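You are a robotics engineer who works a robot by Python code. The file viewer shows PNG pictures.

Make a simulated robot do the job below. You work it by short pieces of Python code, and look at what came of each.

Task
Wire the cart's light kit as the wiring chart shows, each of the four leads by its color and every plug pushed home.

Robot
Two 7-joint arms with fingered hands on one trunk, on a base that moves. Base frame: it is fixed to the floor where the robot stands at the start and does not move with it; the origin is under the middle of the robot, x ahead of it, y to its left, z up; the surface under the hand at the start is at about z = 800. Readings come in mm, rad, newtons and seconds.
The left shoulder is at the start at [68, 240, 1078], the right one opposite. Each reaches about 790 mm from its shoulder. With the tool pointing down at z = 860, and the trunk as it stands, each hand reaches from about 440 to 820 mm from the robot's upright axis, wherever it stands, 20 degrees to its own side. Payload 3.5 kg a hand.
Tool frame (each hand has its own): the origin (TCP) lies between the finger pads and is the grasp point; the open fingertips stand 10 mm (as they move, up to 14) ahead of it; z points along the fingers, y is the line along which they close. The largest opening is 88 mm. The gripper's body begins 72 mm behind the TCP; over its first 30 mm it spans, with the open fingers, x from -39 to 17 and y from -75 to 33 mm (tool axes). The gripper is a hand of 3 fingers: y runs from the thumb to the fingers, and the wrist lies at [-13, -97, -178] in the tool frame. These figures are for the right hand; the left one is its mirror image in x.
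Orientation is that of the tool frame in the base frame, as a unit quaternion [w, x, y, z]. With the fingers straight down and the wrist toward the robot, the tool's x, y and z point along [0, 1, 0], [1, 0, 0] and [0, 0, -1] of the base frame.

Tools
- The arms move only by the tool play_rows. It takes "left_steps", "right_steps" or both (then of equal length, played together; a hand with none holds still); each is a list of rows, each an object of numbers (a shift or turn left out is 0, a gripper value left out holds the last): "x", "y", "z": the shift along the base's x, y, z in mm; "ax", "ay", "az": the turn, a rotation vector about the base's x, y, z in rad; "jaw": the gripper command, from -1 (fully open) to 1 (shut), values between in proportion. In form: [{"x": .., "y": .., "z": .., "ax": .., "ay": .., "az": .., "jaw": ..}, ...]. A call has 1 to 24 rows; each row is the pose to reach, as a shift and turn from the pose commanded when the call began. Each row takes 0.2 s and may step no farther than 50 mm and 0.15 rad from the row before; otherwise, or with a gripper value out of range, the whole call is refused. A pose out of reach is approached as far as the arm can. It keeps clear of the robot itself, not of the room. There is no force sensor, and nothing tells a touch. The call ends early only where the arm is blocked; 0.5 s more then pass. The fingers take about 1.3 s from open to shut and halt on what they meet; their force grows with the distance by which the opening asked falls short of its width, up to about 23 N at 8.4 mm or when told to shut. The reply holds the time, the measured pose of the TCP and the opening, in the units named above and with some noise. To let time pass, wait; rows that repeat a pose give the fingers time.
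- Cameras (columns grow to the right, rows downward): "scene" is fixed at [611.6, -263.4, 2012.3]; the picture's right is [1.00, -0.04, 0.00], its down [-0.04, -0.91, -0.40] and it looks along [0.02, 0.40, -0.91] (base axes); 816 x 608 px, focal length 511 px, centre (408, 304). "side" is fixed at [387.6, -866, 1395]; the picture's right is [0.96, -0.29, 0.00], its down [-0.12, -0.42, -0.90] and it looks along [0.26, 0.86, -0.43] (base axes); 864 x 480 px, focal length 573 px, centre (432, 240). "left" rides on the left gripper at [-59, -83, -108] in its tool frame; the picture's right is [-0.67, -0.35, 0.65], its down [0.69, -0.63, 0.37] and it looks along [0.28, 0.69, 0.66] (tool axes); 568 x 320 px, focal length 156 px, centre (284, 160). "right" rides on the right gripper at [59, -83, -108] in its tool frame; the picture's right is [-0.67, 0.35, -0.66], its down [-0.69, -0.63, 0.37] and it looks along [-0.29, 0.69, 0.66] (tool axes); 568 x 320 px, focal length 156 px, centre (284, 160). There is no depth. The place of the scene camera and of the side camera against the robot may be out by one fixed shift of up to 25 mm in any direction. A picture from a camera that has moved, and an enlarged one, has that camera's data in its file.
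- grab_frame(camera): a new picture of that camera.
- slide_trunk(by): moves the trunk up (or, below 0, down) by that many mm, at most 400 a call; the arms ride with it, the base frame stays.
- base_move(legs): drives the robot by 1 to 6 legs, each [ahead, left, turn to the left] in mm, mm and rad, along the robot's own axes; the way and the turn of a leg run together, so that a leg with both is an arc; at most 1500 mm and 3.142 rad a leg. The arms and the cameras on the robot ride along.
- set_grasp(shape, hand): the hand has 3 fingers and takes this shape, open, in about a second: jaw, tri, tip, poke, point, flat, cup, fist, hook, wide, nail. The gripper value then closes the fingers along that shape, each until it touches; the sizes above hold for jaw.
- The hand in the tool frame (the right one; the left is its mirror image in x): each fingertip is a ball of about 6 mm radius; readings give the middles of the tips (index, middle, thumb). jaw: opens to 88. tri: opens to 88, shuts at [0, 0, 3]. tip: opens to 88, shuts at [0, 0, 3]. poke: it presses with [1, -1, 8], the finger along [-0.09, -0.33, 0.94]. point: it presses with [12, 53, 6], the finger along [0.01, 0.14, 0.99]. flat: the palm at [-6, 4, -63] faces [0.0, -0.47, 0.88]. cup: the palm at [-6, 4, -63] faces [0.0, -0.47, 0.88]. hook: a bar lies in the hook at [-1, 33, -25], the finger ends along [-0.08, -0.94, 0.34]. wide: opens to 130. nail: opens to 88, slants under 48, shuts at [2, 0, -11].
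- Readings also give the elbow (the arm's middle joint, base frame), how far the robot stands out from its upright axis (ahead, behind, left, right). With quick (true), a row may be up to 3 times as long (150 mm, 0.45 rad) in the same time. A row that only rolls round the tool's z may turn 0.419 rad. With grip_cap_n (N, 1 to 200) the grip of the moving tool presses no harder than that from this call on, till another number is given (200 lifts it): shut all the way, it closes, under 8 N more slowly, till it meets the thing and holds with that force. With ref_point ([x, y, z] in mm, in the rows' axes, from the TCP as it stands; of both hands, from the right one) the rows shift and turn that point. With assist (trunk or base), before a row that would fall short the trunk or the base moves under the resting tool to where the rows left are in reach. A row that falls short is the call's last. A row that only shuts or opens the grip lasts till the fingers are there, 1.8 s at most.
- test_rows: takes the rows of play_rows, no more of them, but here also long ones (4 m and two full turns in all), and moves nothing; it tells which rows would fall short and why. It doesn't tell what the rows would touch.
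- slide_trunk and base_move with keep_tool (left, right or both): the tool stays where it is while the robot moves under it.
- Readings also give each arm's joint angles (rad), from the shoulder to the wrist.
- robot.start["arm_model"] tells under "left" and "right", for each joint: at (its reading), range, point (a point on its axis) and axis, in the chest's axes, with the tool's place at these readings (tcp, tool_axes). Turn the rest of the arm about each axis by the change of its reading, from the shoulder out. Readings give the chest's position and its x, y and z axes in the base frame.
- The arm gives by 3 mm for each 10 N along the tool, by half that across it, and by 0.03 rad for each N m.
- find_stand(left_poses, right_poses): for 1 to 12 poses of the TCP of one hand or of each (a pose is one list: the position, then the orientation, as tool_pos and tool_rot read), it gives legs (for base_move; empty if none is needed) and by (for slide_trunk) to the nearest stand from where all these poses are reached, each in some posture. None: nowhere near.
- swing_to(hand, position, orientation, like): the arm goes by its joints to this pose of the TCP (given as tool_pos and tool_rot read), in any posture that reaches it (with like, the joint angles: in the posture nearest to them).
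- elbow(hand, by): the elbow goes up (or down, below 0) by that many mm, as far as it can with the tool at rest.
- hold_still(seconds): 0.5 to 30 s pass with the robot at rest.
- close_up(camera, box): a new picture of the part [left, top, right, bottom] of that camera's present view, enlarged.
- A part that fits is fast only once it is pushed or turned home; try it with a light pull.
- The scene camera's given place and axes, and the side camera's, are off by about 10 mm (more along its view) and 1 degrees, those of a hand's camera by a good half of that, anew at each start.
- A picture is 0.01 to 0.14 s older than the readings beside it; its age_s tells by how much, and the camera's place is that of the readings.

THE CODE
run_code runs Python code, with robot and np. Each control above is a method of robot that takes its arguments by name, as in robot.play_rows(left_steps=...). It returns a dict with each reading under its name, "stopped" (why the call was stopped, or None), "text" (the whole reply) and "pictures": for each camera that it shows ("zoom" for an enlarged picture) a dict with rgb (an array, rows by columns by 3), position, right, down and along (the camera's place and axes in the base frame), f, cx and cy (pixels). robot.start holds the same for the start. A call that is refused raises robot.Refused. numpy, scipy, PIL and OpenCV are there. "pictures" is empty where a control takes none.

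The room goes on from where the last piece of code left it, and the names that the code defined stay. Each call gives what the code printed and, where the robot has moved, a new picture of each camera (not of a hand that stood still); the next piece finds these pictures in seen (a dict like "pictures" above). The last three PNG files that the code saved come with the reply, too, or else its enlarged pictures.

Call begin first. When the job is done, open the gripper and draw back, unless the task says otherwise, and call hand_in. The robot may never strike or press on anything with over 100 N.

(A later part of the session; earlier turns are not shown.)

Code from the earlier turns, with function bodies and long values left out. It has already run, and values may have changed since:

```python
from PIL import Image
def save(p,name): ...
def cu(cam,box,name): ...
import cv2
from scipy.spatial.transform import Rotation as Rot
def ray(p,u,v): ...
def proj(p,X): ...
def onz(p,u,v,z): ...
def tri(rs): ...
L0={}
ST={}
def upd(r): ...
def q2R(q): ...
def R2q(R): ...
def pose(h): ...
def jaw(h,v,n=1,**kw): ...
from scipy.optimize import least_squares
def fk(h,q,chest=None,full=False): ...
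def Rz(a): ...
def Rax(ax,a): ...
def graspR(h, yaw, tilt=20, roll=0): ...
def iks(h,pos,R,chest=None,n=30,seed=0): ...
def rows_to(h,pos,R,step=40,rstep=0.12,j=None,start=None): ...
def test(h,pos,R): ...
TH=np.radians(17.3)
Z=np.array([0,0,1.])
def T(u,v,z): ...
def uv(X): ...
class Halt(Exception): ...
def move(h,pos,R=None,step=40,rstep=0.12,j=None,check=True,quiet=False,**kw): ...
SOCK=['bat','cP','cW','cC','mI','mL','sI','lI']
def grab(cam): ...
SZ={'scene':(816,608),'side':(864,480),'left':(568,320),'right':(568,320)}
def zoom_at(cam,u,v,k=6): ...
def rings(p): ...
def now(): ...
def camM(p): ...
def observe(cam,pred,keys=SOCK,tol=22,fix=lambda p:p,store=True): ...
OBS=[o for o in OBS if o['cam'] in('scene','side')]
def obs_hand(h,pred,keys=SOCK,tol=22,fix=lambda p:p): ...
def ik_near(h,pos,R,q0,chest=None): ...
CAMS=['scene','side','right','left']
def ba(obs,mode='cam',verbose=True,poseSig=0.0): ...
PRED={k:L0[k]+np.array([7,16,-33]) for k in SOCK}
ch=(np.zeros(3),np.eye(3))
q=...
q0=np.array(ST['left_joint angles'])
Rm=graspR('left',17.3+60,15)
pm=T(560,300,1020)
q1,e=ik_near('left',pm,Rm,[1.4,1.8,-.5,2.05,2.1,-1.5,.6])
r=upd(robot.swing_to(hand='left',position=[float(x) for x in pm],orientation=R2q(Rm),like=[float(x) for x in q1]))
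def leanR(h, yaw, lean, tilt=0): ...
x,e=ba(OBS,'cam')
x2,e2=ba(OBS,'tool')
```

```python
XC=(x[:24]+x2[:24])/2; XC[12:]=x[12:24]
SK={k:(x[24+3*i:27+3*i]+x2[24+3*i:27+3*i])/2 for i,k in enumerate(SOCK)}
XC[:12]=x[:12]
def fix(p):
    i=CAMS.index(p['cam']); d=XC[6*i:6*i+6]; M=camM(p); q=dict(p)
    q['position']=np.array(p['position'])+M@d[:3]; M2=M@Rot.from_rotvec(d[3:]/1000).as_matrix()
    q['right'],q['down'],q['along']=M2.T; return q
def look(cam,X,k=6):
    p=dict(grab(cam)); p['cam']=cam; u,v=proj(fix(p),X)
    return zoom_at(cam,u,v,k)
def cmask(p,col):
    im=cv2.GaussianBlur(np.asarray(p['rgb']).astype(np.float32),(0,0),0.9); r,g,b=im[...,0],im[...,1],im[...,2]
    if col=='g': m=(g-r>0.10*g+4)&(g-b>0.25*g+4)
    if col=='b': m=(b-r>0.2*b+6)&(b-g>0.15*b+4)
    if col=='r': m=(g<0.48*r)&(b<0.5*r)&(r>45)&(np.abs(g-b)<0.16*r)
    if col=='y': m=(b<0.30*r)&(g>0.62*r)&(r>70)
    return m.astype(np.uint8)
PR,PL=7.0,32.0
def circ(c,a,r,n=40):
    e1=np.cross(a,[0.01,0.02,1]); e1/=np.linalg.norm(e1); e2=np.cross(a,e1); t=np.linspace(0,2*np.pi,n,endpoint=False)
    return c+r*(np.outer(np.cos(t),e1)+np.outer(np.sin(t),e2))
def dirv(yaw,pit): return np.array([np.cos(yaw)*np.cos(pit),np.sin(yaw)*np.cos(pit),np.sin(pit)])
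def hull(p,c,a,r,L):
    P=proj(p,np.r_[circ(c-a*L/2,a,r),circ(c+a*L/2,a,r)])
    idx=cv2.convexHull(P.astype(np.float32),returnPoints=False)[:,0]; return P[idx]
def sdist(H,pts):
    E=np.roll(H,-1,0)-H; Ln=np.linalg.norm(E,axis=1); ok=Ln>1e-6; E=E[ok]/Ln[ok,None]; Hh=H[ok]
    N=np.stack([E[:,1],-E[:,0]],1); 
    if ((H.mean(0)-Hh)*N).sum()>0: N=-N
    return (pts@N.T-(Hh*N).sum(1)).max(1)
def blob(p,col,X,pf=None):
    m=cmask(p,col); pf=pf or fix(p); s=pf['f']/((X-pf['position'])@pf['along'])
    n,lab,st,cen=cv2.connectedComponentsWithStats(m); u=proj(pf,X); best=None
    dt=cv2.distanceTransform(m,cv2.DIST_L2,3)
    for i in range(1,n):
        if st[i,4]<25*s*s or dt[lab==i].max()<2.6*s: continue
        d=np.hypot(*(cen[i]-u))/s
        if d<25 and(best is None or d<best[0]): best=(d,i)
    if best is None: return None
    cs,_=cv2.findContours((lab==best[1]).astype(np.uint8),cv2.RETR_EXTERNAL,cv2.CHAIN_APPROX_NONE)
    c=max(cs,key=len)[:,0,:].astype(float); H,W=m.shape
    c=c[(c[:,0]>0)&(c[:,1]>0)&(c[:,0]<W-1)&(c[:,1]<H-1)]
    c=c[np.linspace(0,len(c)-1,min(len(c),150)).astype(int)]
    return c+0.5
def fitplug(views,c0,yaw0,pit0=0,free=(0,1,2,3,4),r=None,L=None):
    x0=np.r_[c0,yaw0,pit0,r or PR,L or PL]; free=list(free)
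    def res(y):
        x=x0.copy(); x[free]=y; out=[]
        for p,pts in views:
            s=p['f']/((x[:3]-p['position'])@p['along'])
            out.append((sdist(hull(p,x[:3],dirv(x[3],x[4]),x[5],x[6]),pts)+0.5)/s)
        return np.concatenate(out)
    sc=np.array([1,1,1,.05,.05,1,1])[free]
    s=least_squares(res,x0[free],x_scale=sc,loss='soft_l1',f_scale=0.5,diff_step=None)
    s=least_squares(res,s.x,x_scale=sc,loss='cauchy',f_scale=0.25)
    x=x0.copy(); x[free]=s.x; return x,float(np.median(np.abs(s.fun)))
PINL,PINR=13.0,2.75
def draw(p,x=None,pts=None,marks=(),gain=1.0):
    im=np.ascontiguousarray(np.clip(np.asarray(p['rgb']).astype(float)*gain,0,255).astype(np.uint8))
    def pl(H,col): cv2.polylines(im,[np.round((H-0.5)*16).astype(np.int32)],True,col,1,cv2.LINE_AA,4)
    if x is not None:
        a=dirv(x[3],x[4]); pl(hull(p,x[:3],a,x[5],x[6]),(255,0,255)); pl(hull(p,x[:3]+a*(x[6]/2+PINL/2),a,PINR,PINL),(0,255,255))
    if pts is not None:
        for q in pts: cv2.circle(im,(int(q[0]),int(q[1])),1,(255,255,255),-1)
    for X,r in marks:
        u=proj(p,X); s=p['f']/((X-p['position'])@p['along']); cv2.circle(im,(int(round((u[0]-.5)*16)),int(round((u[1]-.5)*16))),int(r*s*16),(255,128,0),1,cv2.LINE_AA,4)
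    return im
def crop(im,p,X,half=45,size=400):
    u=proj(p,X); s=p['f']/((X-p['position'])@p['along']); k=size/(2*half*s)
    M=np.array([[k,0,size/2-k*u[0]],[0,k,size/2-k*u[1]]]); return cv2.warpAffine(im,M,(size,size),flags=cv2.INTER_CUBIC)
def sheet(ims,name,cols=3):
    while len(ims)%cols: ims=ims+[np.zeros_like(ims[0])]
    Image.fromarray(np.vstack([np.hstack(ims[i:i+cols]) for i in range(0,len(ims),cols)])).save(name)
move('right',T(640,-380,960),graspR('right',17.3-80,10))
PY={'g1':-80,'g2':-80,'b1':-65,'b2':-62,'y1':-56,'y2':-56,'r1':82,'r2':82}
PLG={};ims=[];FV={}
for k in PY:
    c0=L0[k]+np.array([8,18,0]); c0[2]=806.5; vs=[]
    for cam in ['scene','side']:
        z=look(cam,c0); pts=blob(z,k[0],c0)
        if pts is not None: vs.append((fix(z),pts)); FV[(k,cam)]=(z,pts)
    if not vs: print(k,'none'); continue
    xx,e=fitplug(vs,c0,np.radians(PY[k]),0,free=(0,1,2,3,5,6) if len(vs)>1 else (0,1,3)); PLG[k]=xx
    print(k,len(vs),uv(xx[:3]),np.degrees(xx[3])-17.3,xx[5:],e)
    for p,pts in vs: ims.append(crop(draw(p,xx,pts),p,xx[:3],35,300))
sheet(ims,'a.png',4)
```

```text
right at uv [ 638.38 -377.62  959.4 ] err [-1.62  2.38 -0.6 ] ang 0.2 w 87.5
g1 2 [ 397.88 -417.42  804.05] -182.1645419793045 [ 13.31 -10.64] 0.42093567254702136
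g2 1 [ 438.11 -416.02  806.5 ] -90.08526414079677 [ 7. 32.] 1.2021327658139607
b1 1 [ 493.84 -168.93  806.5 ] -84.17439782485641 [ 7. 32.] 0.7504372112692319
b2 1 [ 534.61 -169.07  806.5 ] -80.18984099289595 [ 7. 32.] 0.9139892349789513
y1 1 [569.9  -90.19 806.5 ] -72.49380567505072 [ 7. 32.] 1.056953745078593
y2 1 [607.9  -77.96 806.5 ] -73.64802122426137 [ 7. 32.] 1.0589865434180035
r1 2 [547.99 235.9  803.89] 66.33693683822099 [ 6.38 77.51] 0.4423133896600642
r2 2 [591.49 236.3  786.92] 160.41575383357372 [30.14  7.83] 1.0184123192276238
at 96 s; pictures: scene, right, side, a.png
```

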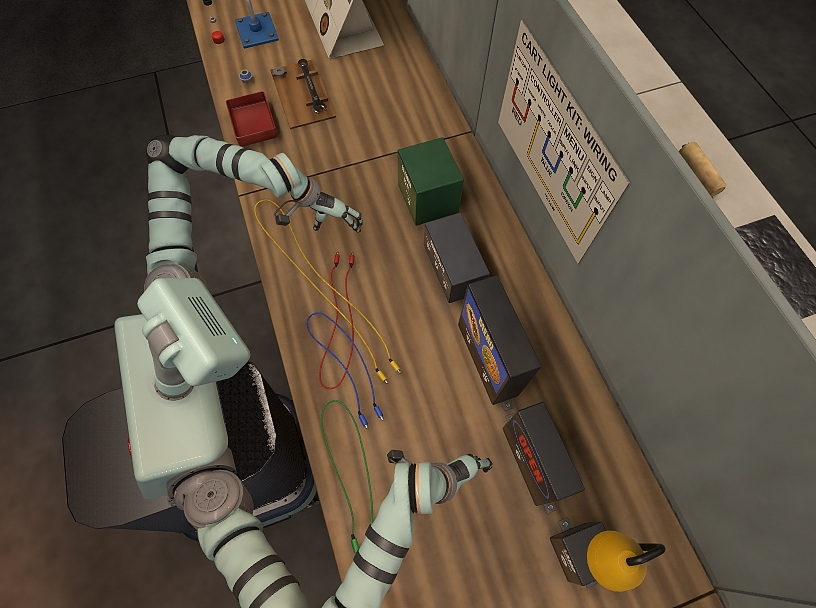

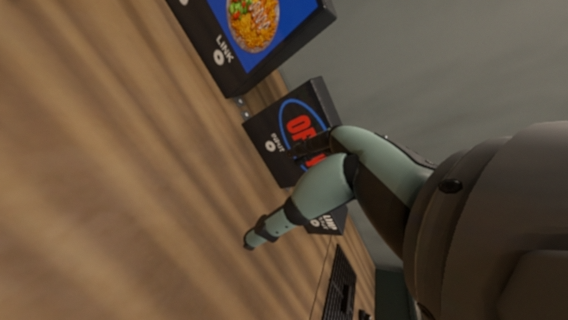

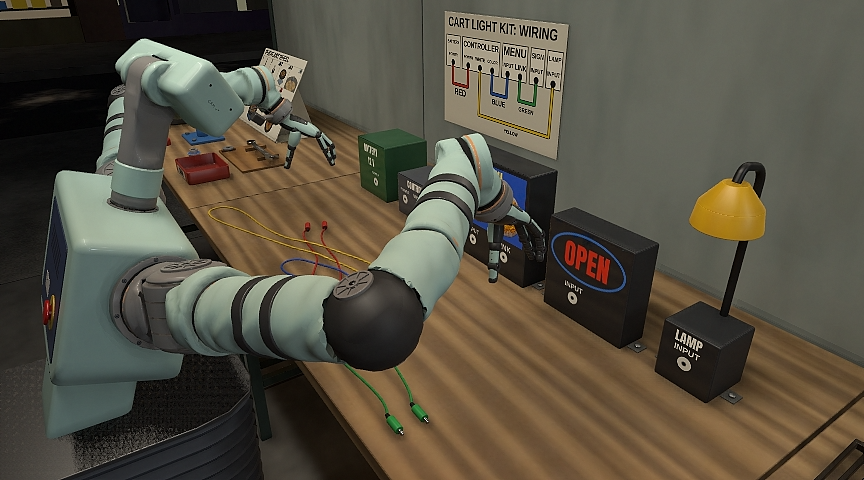

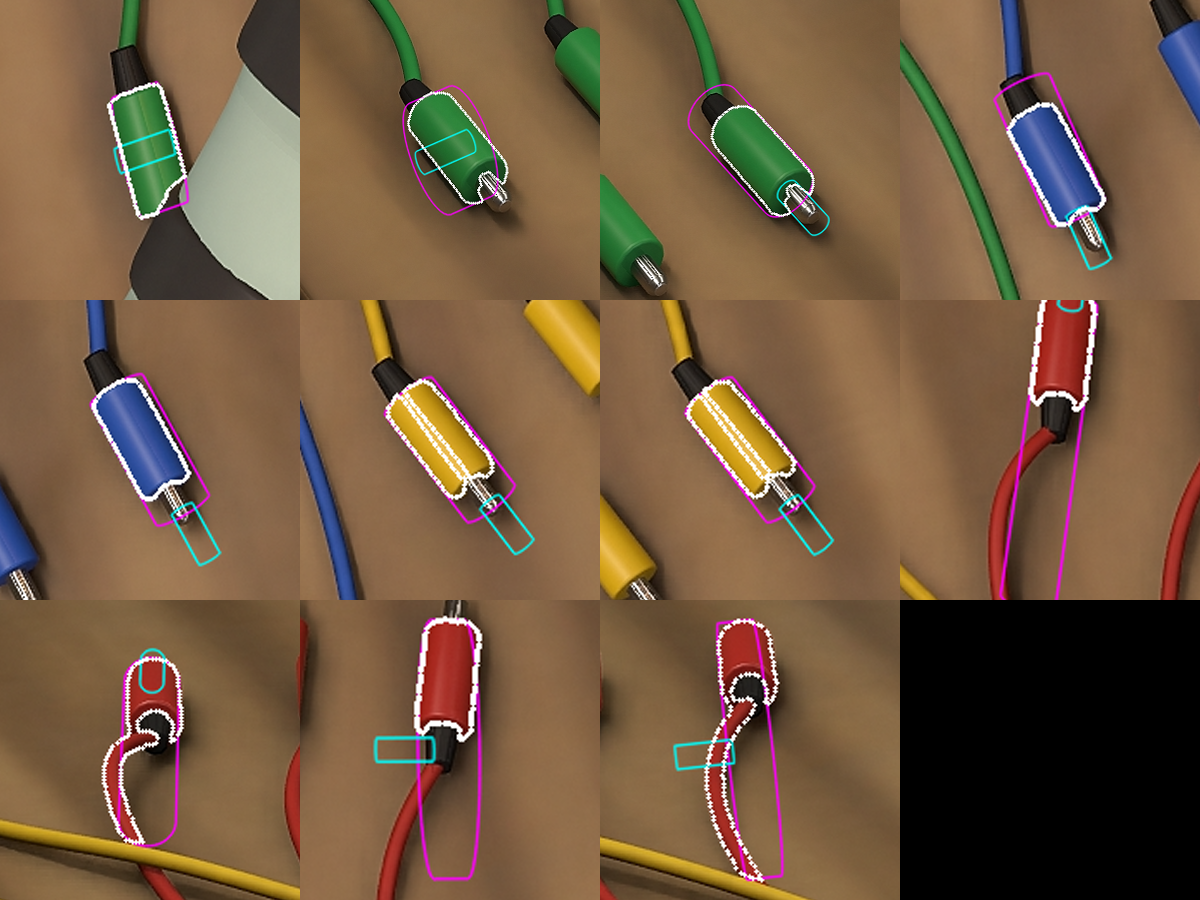

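```python
PR,PL=6.0,25.0;PINL,PINR=10,2.2
def cmask(p,col):
    im=cv2.GaussianBlur(np.asarray(p['rgb']).astype(np.float32),(0,0),0.9); r,g,b=im[...,0],im[...,1],im[...,2]
    if col=='g': m=(g-r>0.12*g+4)&(g-b>0.22*g+4)
    if col=='b': m=(b-r>0.2*b+6)&(b-g>0.15*b+4)
    if col=='r': m=(g<0.48*r)&(b<0.5*r)&(r>45)&(np.abs(g-b)<0.16*r)
    if col=='y': m=((b<0.33*r)|((r>190)&(b<0.5*r)))&(g>0.62*r)&(r>70)
    return m.astype(np.uint8)
def disk(r): 
    k=2*int(round(r))+1; return cv2.getStructuringElement(cv2.MORPH_ELLIPSE,(k,k))
def blob(p,col,X,pf=None,maxd=22):
    m=cmask(p,col); pf=pf or fix(p); s=pf['f']/np.linalg.norm(X-pf['position'])
    m=cv2.morphologyEx(m,cv2.MORPH_CLOSE,disk(max(1,0.7*s)))
    mo=cv2.morphologyEx(m,cv2.MORPH_OPEN,disk(2.4*s)); m=m&cv2.dilate(mo,disk(1.2*s))
    n,lab,st,cen=cv2.connectedComponentsWithStats(m); u=proj(pf,X); best=None
    for i in range(1,n):
        if st[i,4]<25*s*s: continue
        d=np.hypot(*(cen[i]-u))/s
        if d<maxd and(best is None or d<best[0]): best=(d,i)
    if best is None: return None
    cs,_=cv2.findContours((lab==best[1]).astype(np.uint8),cv2.RETR_EXTERNAL,cv2.CHAIN_APPROX_NONE)
    c=max(cs,key=len); Hh=cv2.convexHull(c)[:,0,:].astype(float); c=c[:,0,:].astype(float); H,W=m.shape
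    c=c[sdist(Hh,c)>-max(1.2,0.35*s)]
    c=c[(c[:,0]>0)&(c[:,1]>0)&(c[:,0]<W-1)&(c[:,1]<H-1)]
    if len(c)<10: return None
    c=c[np.linspace(0,len(c)-1,min(len(c),120)).astype(int)]
    return c+0.5
def visible(cam,X,p=None):
    p=dict(p or grab(cam)); p['cam']=cam; p=fix(p); W,H=SZ[cam]
    if (X-p['position'])@p['along']<30: return False
    u,v=proj(p,X); return 5<u<W-5 and 5<v<H-5
def views_of(col,c0,cams,maxd=22):
    vs=[]
    for cam in cams:
        p=dict(grab(cam)); p['cam']=cam
        if not visible(cam,c0,p): continue
        pf=fix(p); u,v=proj(pf,c0); d=(c0-pf['position'])@pf['along']
        k=float(np.clip(SZ[cam][1]/(70*pf['f']/d*np.linalg.norm(c0-pf['position'])/d),2,6))
        z=zoom_at(cam,u,v,k); pts=blob(z,col,c0,maxd=maxd)
        vs.append((fix(z),pts))
    return vs
move('right',T(600,-250,930),graspR('right',17.3-75,15))
move('left',T(600,150,930),leanR('left',-25,0))
now()
ims=[];FV={}
for k in PY:
    c0=L0[k]+np.array([8,18,0]); c0[2]=805.5
    vs=[v for v in views_of(k[0],c0,CAMS) if v[1] is not None]; FV[k]=vs
    if not vs: print(k,'none'); continue
    xx,e=fitplug(vs,c0,np.radians(PY[k]),0,free=(0,1,2,3) if len(vs)>1 else (0,1,3))
    if len(vs)>1: xx,e=fitplug(vs,xx[:3],xx[3],0,free=(0,1,2,3,5,6))
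    PLG[k]=xx
    print(k,[v[0]['cam'] for v in vs],uv(xx[:3]),np.degrees(xx[3])-17.3,xx[5:],e)
    for p,pts in vs: ims.append(crop(draw(p,xx,pts),p,xx[:3],35,260))
sheet(ims,'a.png',5)
```

```text
right at uv [ 600.62 -249.7   928.2 ] err [ 0.62  0.3  -1.8 ] ang 0.5 w 87.5
left at uv [602.84 148.86 925.4 ] err [ 2.84 -1.14 -4.6 ] ang 0.5 w 87.7
g1 ['side'] [ 399.26 -418.45  805.5 ] -270.32695749761876 [ 6. 25.] 0.20480097773555095
g2 ['side'] [ 439.46 -418.99  805.5 ] -90.13901922262025 [ 6. 25.] 0.22702534135881863
b1 none
b2 ['right'] [ 533.85 -165.45  805.5 ] -79.97797672430492 [ 6. 25.] 0.36037742837303127
y1 ['scene', 'right', 'left'] [568.56 -87.45 807.17] -71.81060231532783 [ 6.53 25.19] 0.14079721065156636
y2 ['scene', 'right', 'left'] [606.81 -74.94 806.71] -71.60287578621448 [ 6.61 25.13] 0.15816084951381612
r1 ['scene', 'side', 'left'] [537.05 186.43 862.44] 64.28240952059554 [  5.81 111.44] 0.3884472584699185
r2 ['scene', 'side', 'left'] [596.04 247.2  801.06] 67.66417013083336 [ 6.53 25.24] 0.20472213667806852
at 99 s; pictures: scene, right, left, side, a.png
```

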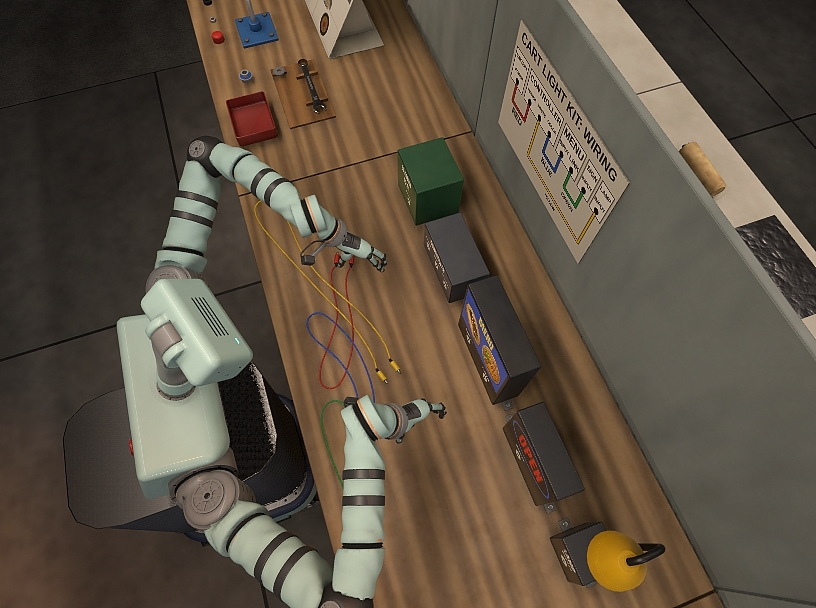

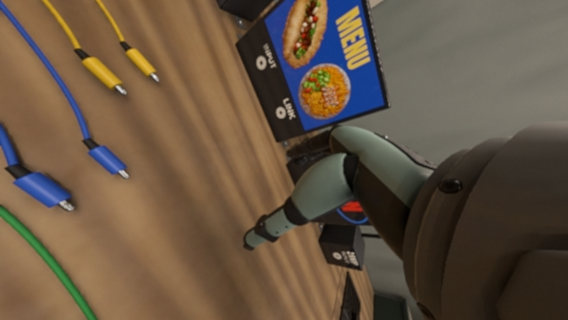

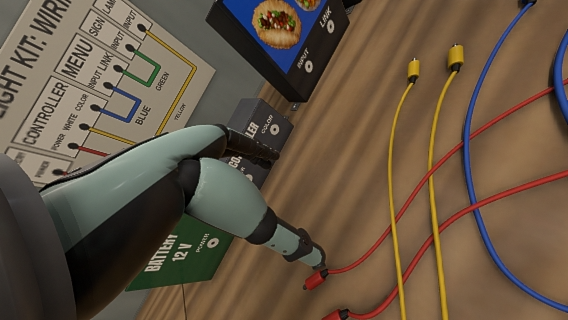

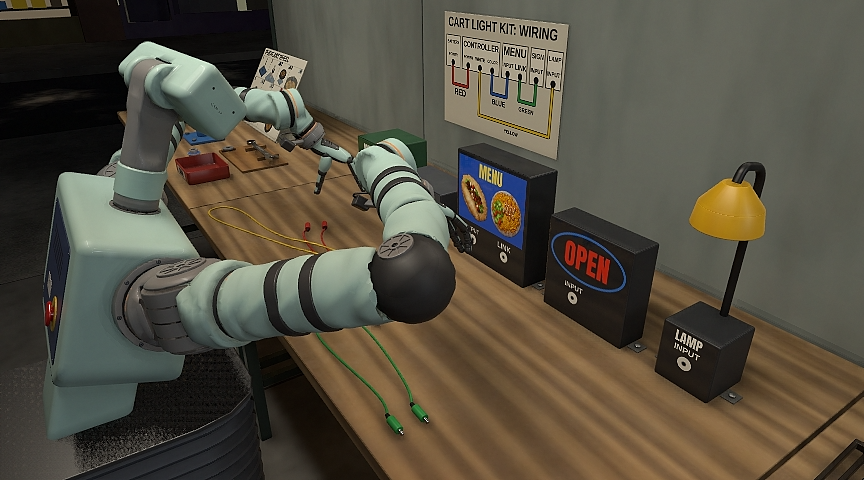

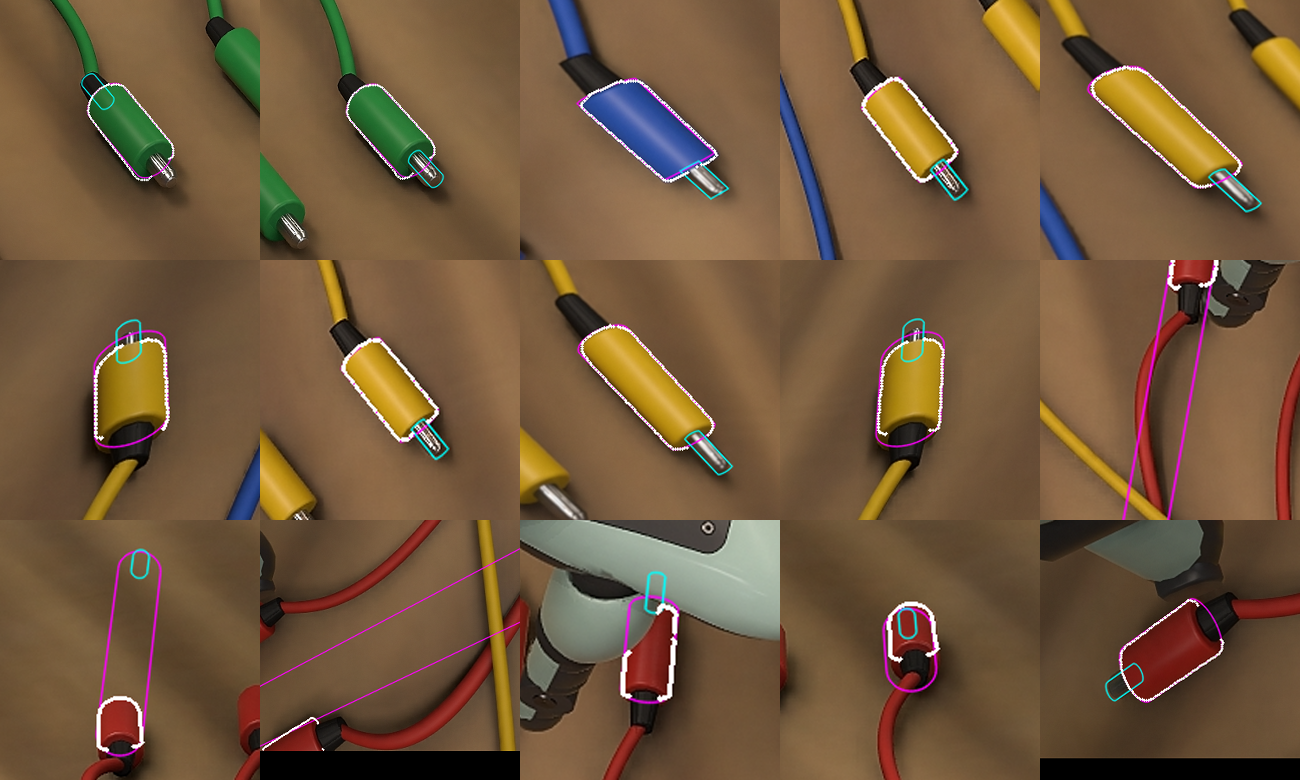

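```python
PR,PL=6.5,25.2;PINL,PINR=10,2.0;ZT=800.2
def base_uv():
    b=ST['robot x, y, heading']; return uv(np.array([b[0],b[1],0]))[:2],b[2]
def goto_base(u,v,**kw):
    b=ST['robot x, y, heading']; d=T(u,v,0)-np.array([b[0],b[1],0]); c,s=np.cos(b[2]),np.sin(b[2])
    r=upd(robot.base_move(legs=[[float(c*d[0]+s*d[1]),float(-s*d[0]+c*d[1]),float(TH-b[2])]],**kw))
    print('base',base_uv(),r['stopped'])
    if r['stopped']: raise Halt(r['text'])
def tips(h):
    p,R=pose(h); return p+np.array(ST[h+'_fingertips'])@R.T
move('left',T(580,200,980),leanR('left',-25,0))
move('right',T(560,-420,920),graspR('right',17.3-88,18))
goto_base(0,110)
jaw('right',0.15,2)
now()
observe('right',SK,SOCK,10,fix,store=False);observe('left',SK,SOCK,10,fix,store=False)
ims=[]
for cam in ['right','side','scene']:
    X=pose('right')[0]; z=fix(look(cam,X,3 if cam=='right' else 6)); ims.append(crop(draw(z,marks=[(t,6) for t in tips('right')],gain=1.5),z,X,55,440))
sheet(ims,'a.png')
print(ST['right_joint angles'],ST['right_fingertips'])
```

```text
left at uv [576.81 200.13 980.1 ] err [-3.19  0.13  0.1 ] ang 0.2 w 87.7
right at uv [ 561.08 -423.72  922.5 ] err [ 1.08 -3.72  2.5 ] ang 0.1 w 87.5
base (array([  6.63, 110.74]), 0.302) None
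right [('mI', np.float64(0.8)), ('mL', np.float64(0.8))]
left [('cP', np.float64(2.0)), ('cW', np.float64(2.1)), ('cC', np.float64(2.0)), ('mI', np.float64(1.9))]
[1.829, 1.957, -1.216, 2.271, 1.751, -1.529, 1.161] [[4.6, 23.9, 2.8], [-9.9, 25.0, 3.4], [-0.2, -25.0, 1.7]]
at 106 s; pictures: scene, right, left, side, a.png
```

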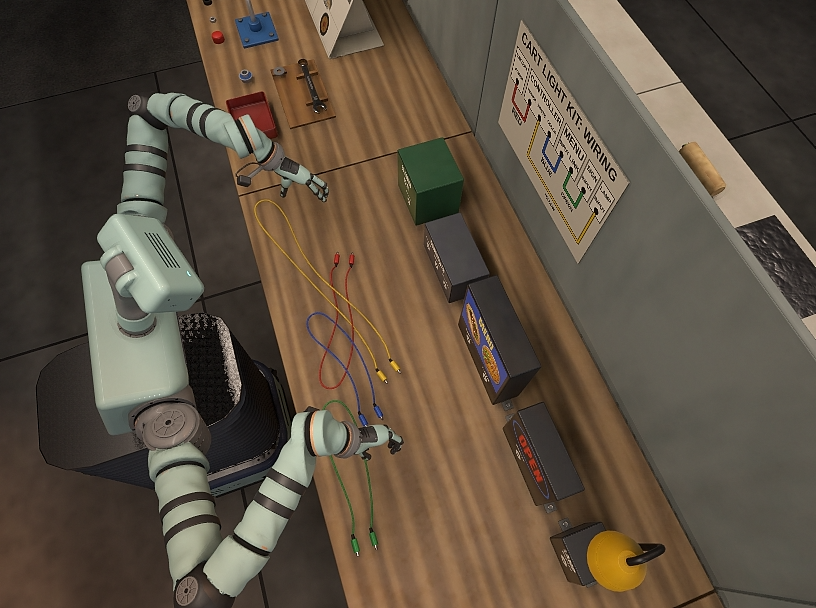

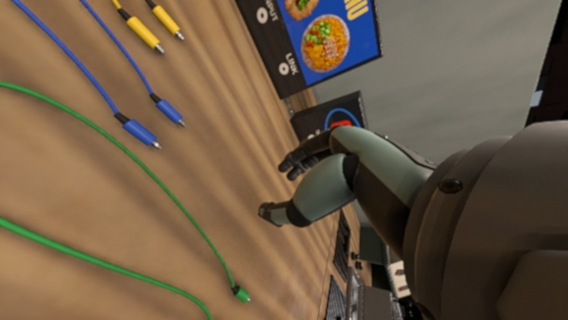

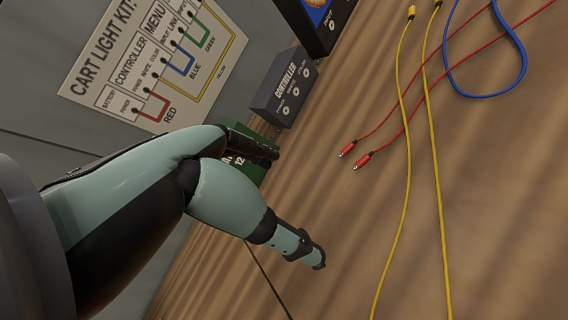

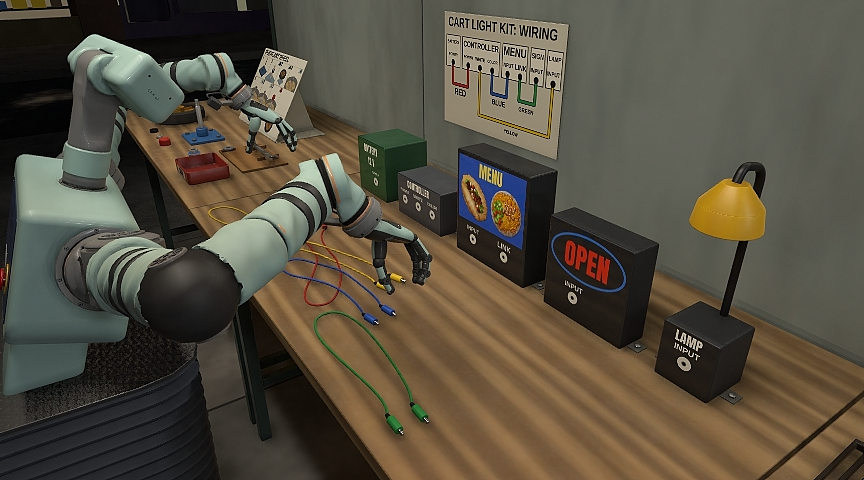

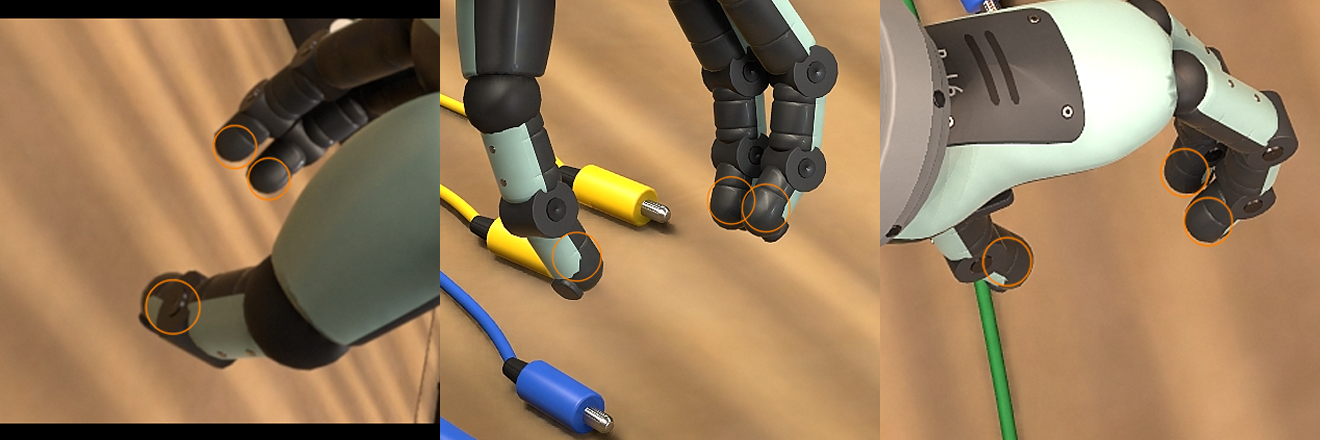

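```python
def nudge(h,d=(0,0,0),rv=(0,0,0),n=1,ref=None,hold=0,**kw):
    rows=[dict(zip(['x','y','z','ax','ay','az'],[float(v)*i/n for v in np.r_[d,rv]])) for i in range(1,n+1)]
    rows+= [rows[-1]]*hold
    if ref is not None: kw['ref_point']=[float(v) for v in ref]
    r=upd(robot.play_rows(**{h+'_steps':rows},**kw))
    if r['stopped']: print('STOPPED',r['stopped'])
    return r
def measure_lying(k,cams,name='a.png',freez=False):
    x0=PLG[k]; c0=x0[:3].copy(); c0[2]=ZT+PR
    vs=views_of(k[0],c0,cams,maxd=18); ok=[v for v in vs if v[1] is not None]
    for v in ok:
        xx,e=fitplug([v],c0,x0[3],0,free=(0,1,3)); print('  ',v[0]['cam'],uv(xx[:3]),round(np.degrees(xx[3])-17.3,1),round(e,2))
    xx,e=fitplug(ok,c0,x0[3],0,free=(0,1,2,3) if freez else (0,1,3))
    print(k,uv(xx[:3]),round(np.degrees(xx[3])-17.3,1),round(e,2))
    sheet([crop(draw(p,xx,None,[(t,6) for h in('left','right') for t in tips(h) if np.linalg.norm(t-c0)<100],gain=1.3),p,xx[:3],40,420) for p,pts in vs],name,max(1,min(3,len(vs))))
    return xx
PLG['g1'][3]=np.radians(-73)
for k in['g1','g2']: PLG[k]=measure_lying(k,['scene','side','right'],freez=True)
TILT=18
def pick_pose(h,xx,tilt=TILT,back=5.2):
    a=dirv(xx[3],0); p=xx[:3]-a*back; p[2]=811.7
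    return p,graspR(h,np.degrees(xx[3]),tilt)
gp,gR=pick_pose('right',PLG['g2'])
jaw('right',0.38,1)
move('right',gp+Z*90,gR)
move('right',gp+Z*25,gR,step=20)
now(); print(ST['right_joint angles'],ST['right_fingertips'])
xx=measure_lying('g2',['scene','side','right'])
```

```text
scene [ 398.05 -417.94  806.7 ] -91.1 0.13
   side [ 398.61 -419.84  806.7 ] -92.3 0.17
g1 [ 398.15 -418.12  807.21] -90.9 0.21
   scene [ 438.33 -418.86  806.7 ] -91.1 0.16
   side [ 438.75 -420.4   806.7 ] -92.1 0.17
   right [ 440.15 -418.25  806.7 ] -91.0 0.24
g2 [ 439.77 -419.06  805.27] -91.4 0.58
right at uv [ 438.9  -412.79  900.3 ] err [-1.    1.07 -1.4 ] ang 0.4 w 25.9
right at uv [ 439.17 -413.61  838.2 ] err [-0.73  0.25  1.5 ] ang 0.3 w 25.9
[1.733, 2.353, -1.625, 2.215, 1.438, -0.871, 0.67] [[5.7, 19.2, 3.0], [-9.2, 19.6, 4.3], [-0.3, -20.9, 2.7]]
   scene [ 438.33 -418.99  806.7 ] -91.1 0.15
   side [ 438.72 -420.48  806.7 ] -91.9 0.18
   right [ 437.9  -416.49  806.7 ] -91.0 0.31
g2 [ 438.27 -420.39  806.7 ] -90.2 0.27
at 111 s; pictures: scene, right, side, a.png
```

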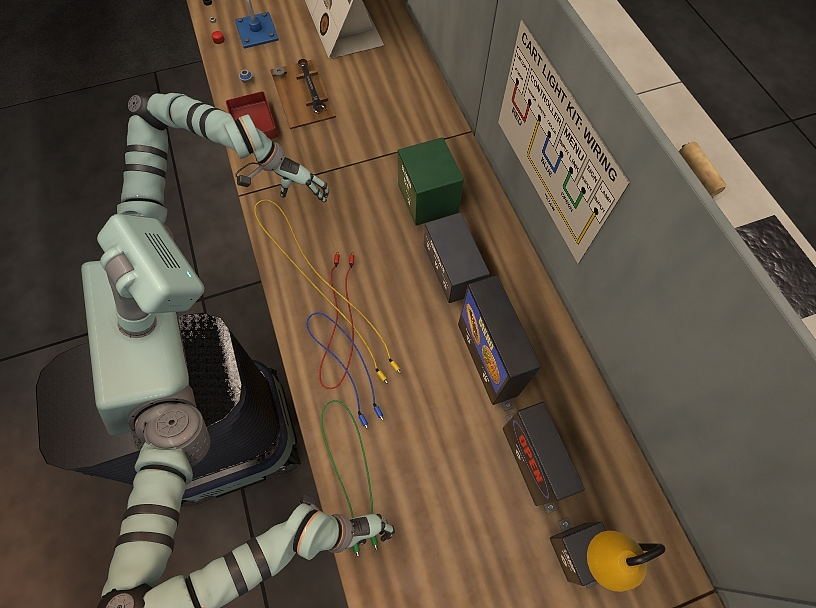

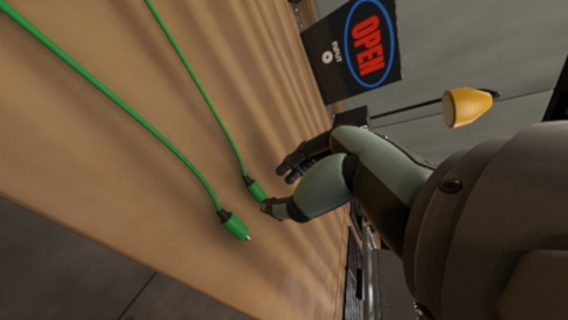

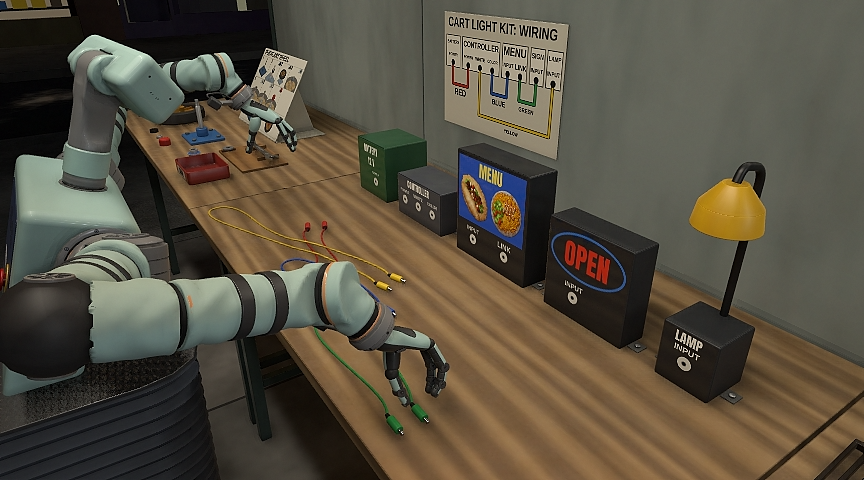

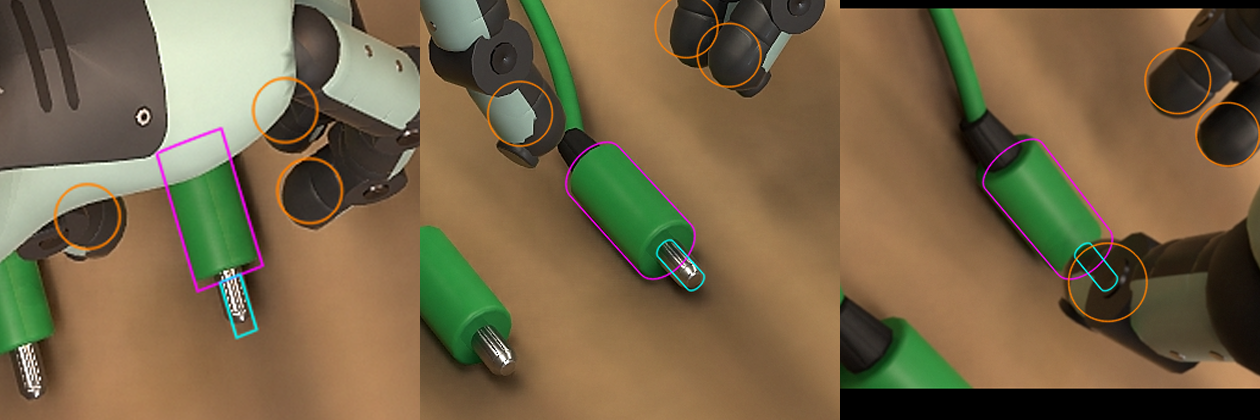

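```python
def snap(h,cams,xx=None,X=None,half=35,name='a.png',gain=1.4,size=440,extra=()):
    X=pose(h)[0] if X is None else X; ims=[]
    for cam in cams:
        p=dict(grab(cam)); p['cam']=cam
        if not visible(cam,X,p): continue
        pf=fix(p); u,v=proj(pf,X); d=(X-pf['position'])@pf['along']
        k=float(np.clip(SZ[cam][1]/(2*half*pf['f']/d),1.5,6))
        z=fix(zoom_at(cam,u,v,k))
        ims.append(crop(draw(z,xx,None,list(extra),gain=gain),z,X,half,size))
    sheet(ims,name,len(ims) if len(ims)<4 else 2)
nudge('right',T(-1,0,-20),n=3); now()
print(uv(pose('right')[0]),[uv(t) for t in tips('right')],ST['right_fingertips'])
snap('right',['scene','side','right'],extra=[(t,6) for t in tips('right')])
```

```text
[ 439.35 -416.07  818.  ] [array([ 458.67, -412.04,  813.5 ]), array([ 458.71, -426.61,  816.88]), array([ 418.44, -416.7 ,  815.4 ])] [[5.7, 19.2, 3.0], [-9.2, 19.6, 4.3], [-0.3, -20.9, 2.7]]
at 112 s; pictures: scene, right, side, a.png
```

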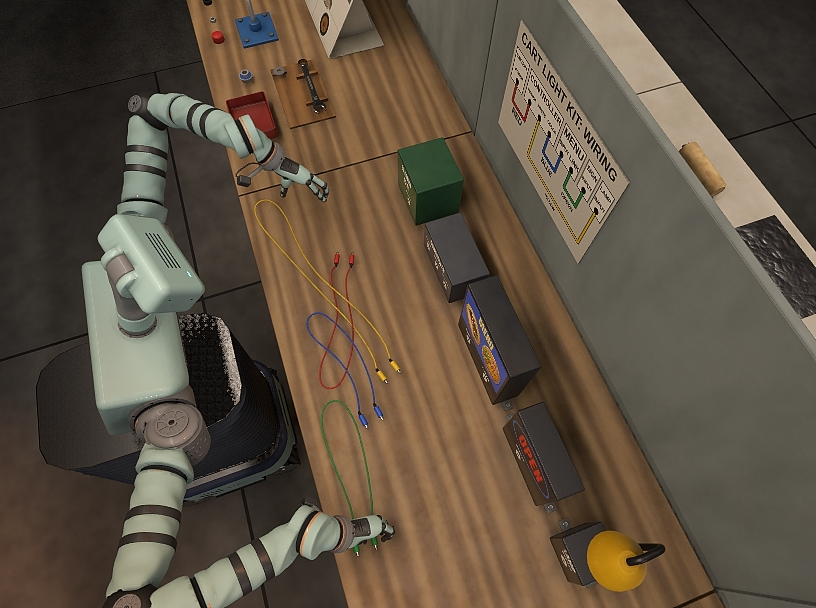

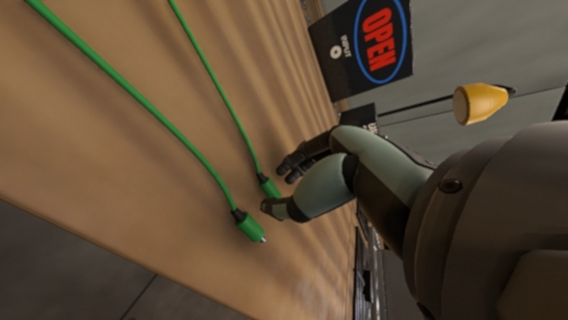

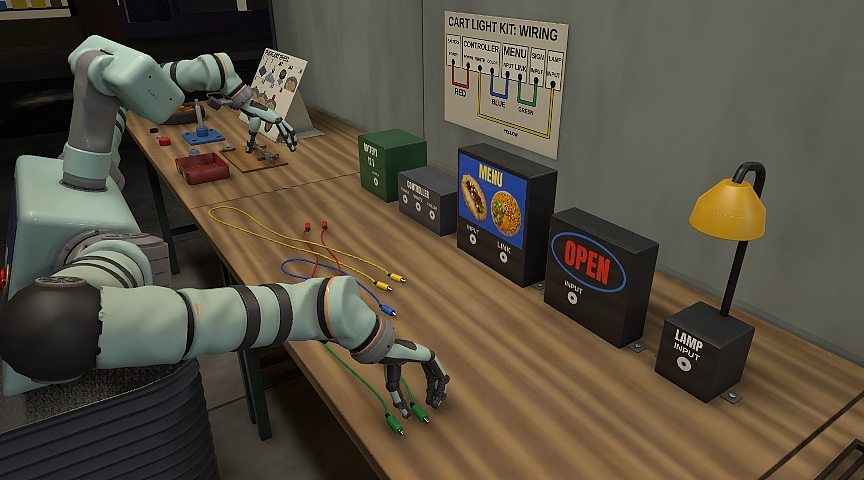

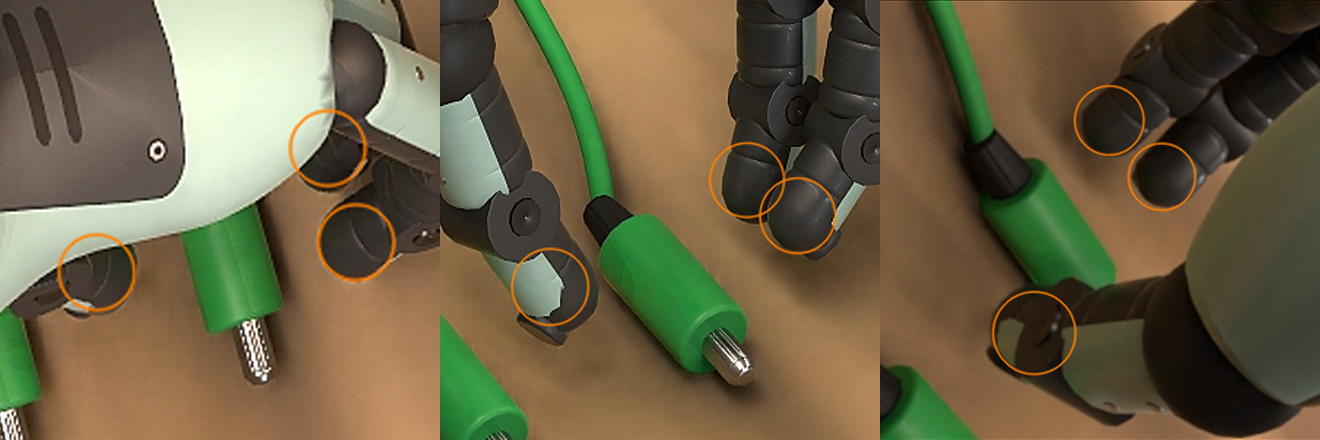

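```python
nudge('right',T(0,2,-5.5),n=2); now()
print(uv(pose('right')[0]),[uv(t) for t in tips('right')],ST['right_fingertips'])
snap('right',['scene','side','right'],name='a.png')
r=jaw('right',1,1,grip_cap_n=8); now()
print(ST['right_grip_width'],uv(pose('right')[0]),[uv(t) for t in tips('right')],ST['right_fingertips'])
snap('right',['scene','side','right'],name='b.png')
```

```text
[ 438.75 -412.95  813.6 ] [array([ 458.08, -408.92,  809.1 ]), array([ 458.11, -423.49,  812.48]), array([ 417.84, -413.58,  811.  ])] [[5.7, 19.2, 3.0], [-9.2, 19.6, 4.3], [-0.3, -20.9, 2.7]]
4.0 [ 438.84 -412.67  814.  ] [array([ 447.65, -409.39,  808.61]), array([ 445.31, -422.31,  813.66]), array([ 427.93, -413.46,  810.7 ])] [[5.0, 8.7, 4.1], [-8.9, 6.7, 3.3], [0.0, -10.9, 3.4]]
at 115 s; pictures: scene, right, side, a.png, b.png
```

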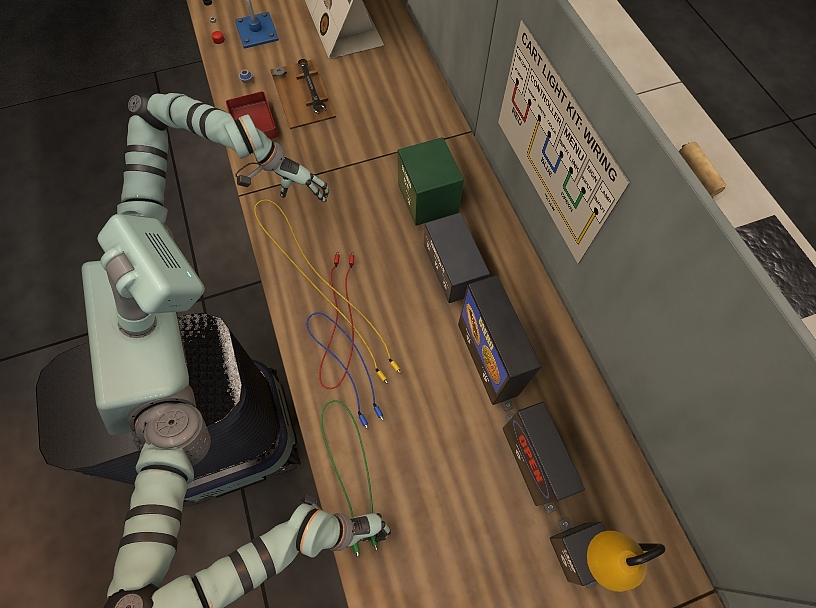

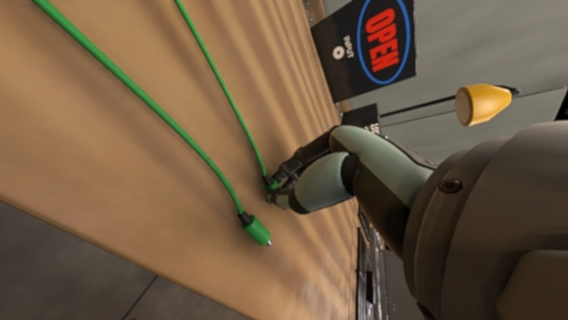

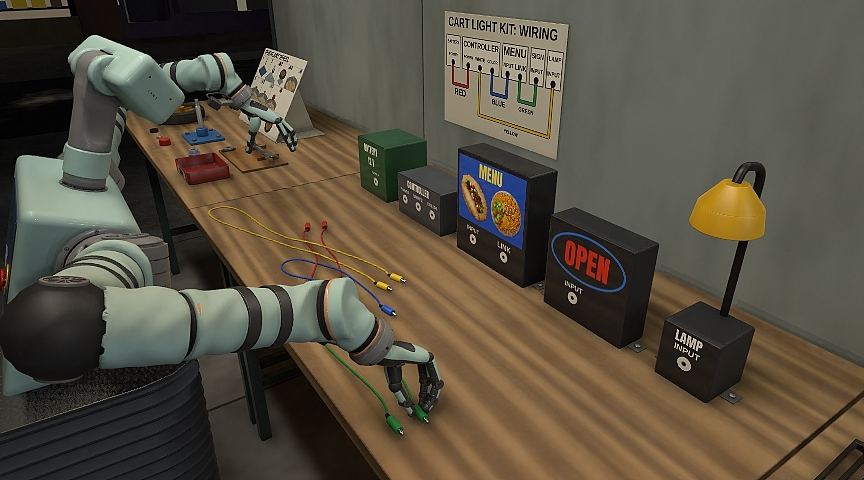

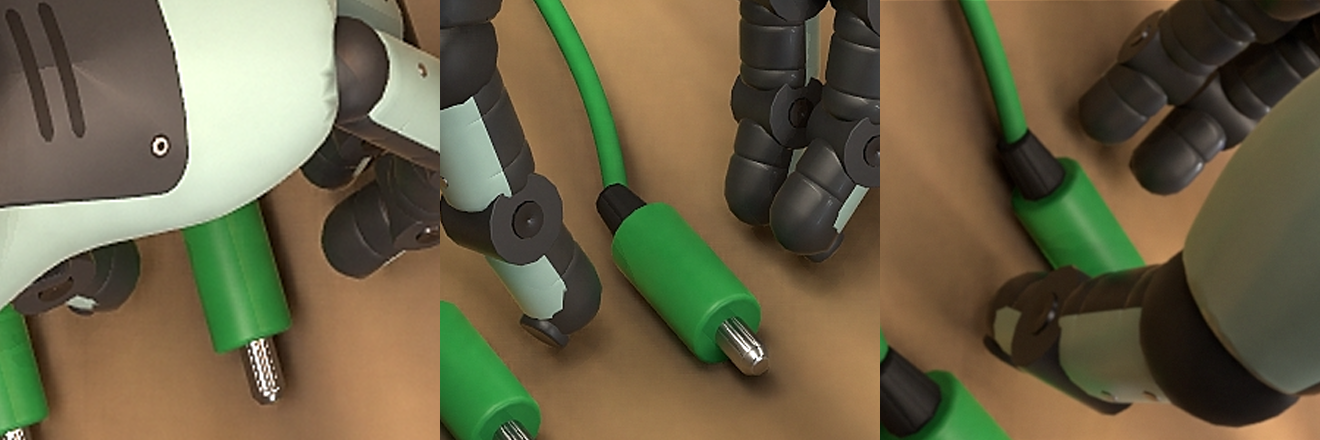

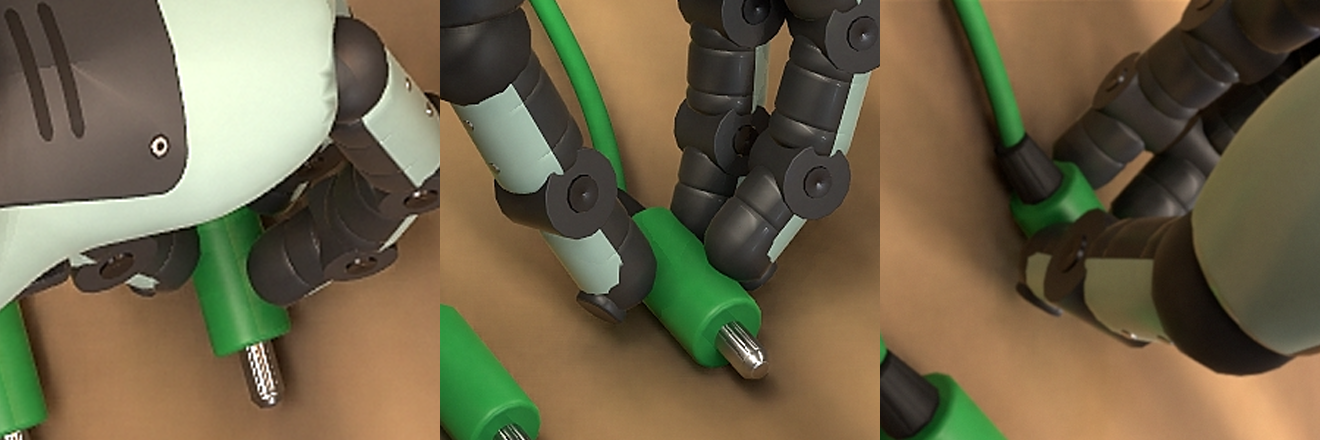

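```python
jaw('right',0.42,2); now()
print(uv(pose('right')[0]),ST['right_fingertips'])
for i in range(4):
    nudge('right',T(0,0,-1),n=1); now()
    print(uv(pose('right')[0]),[uv(t)[2].round(1) for t in tips('right')],ST['right_fingertips'])
snap('right',['scene','side','right'],name='a.png')
```

```text
[ 438.84 -412.98  813.6 ] [[5.4, 18.8, 3.7], [-10.9, 18.2, 3.1], [0.3, -20.1, 1.7]]
[ 438.22 -411.95  813.4 ] [np.float64(808.3), np.float64(813.9), np.float64(811.6)] [[5.4, 18.8, 3.7], [-10.9, 18.2, 3.1], [0.3, -20.1, 1.7]]
[ 438.28 -411.76  813.2 ] [np.float64(808.1), np.float64(813.7), np.float64(811.4)] [[5.4, 18.8, 3.7], [-10.9, 18.2, 3.1], [0.3, -20.1, 1.7]]
[ 439.96 -412.08  811.3 ] [np.float64(806.8), np.float64(811.9), np.float64(809.4)] [[4.4, 18.2, 3.5], [-10.9, 18.2, 3.1], [0.3, -20.1, 1.7]]
[ 439.9  -411.95  812.7 ] [np.float64(809.5), np.float64(813.3), np.float64(810.8)] [[4.7, 18.8, 2.0], [-10.9, 18.2, 3.1], [0.3, -20.1, 1.7]]
at 122 s; pictures: scene, right, side, a.png
```

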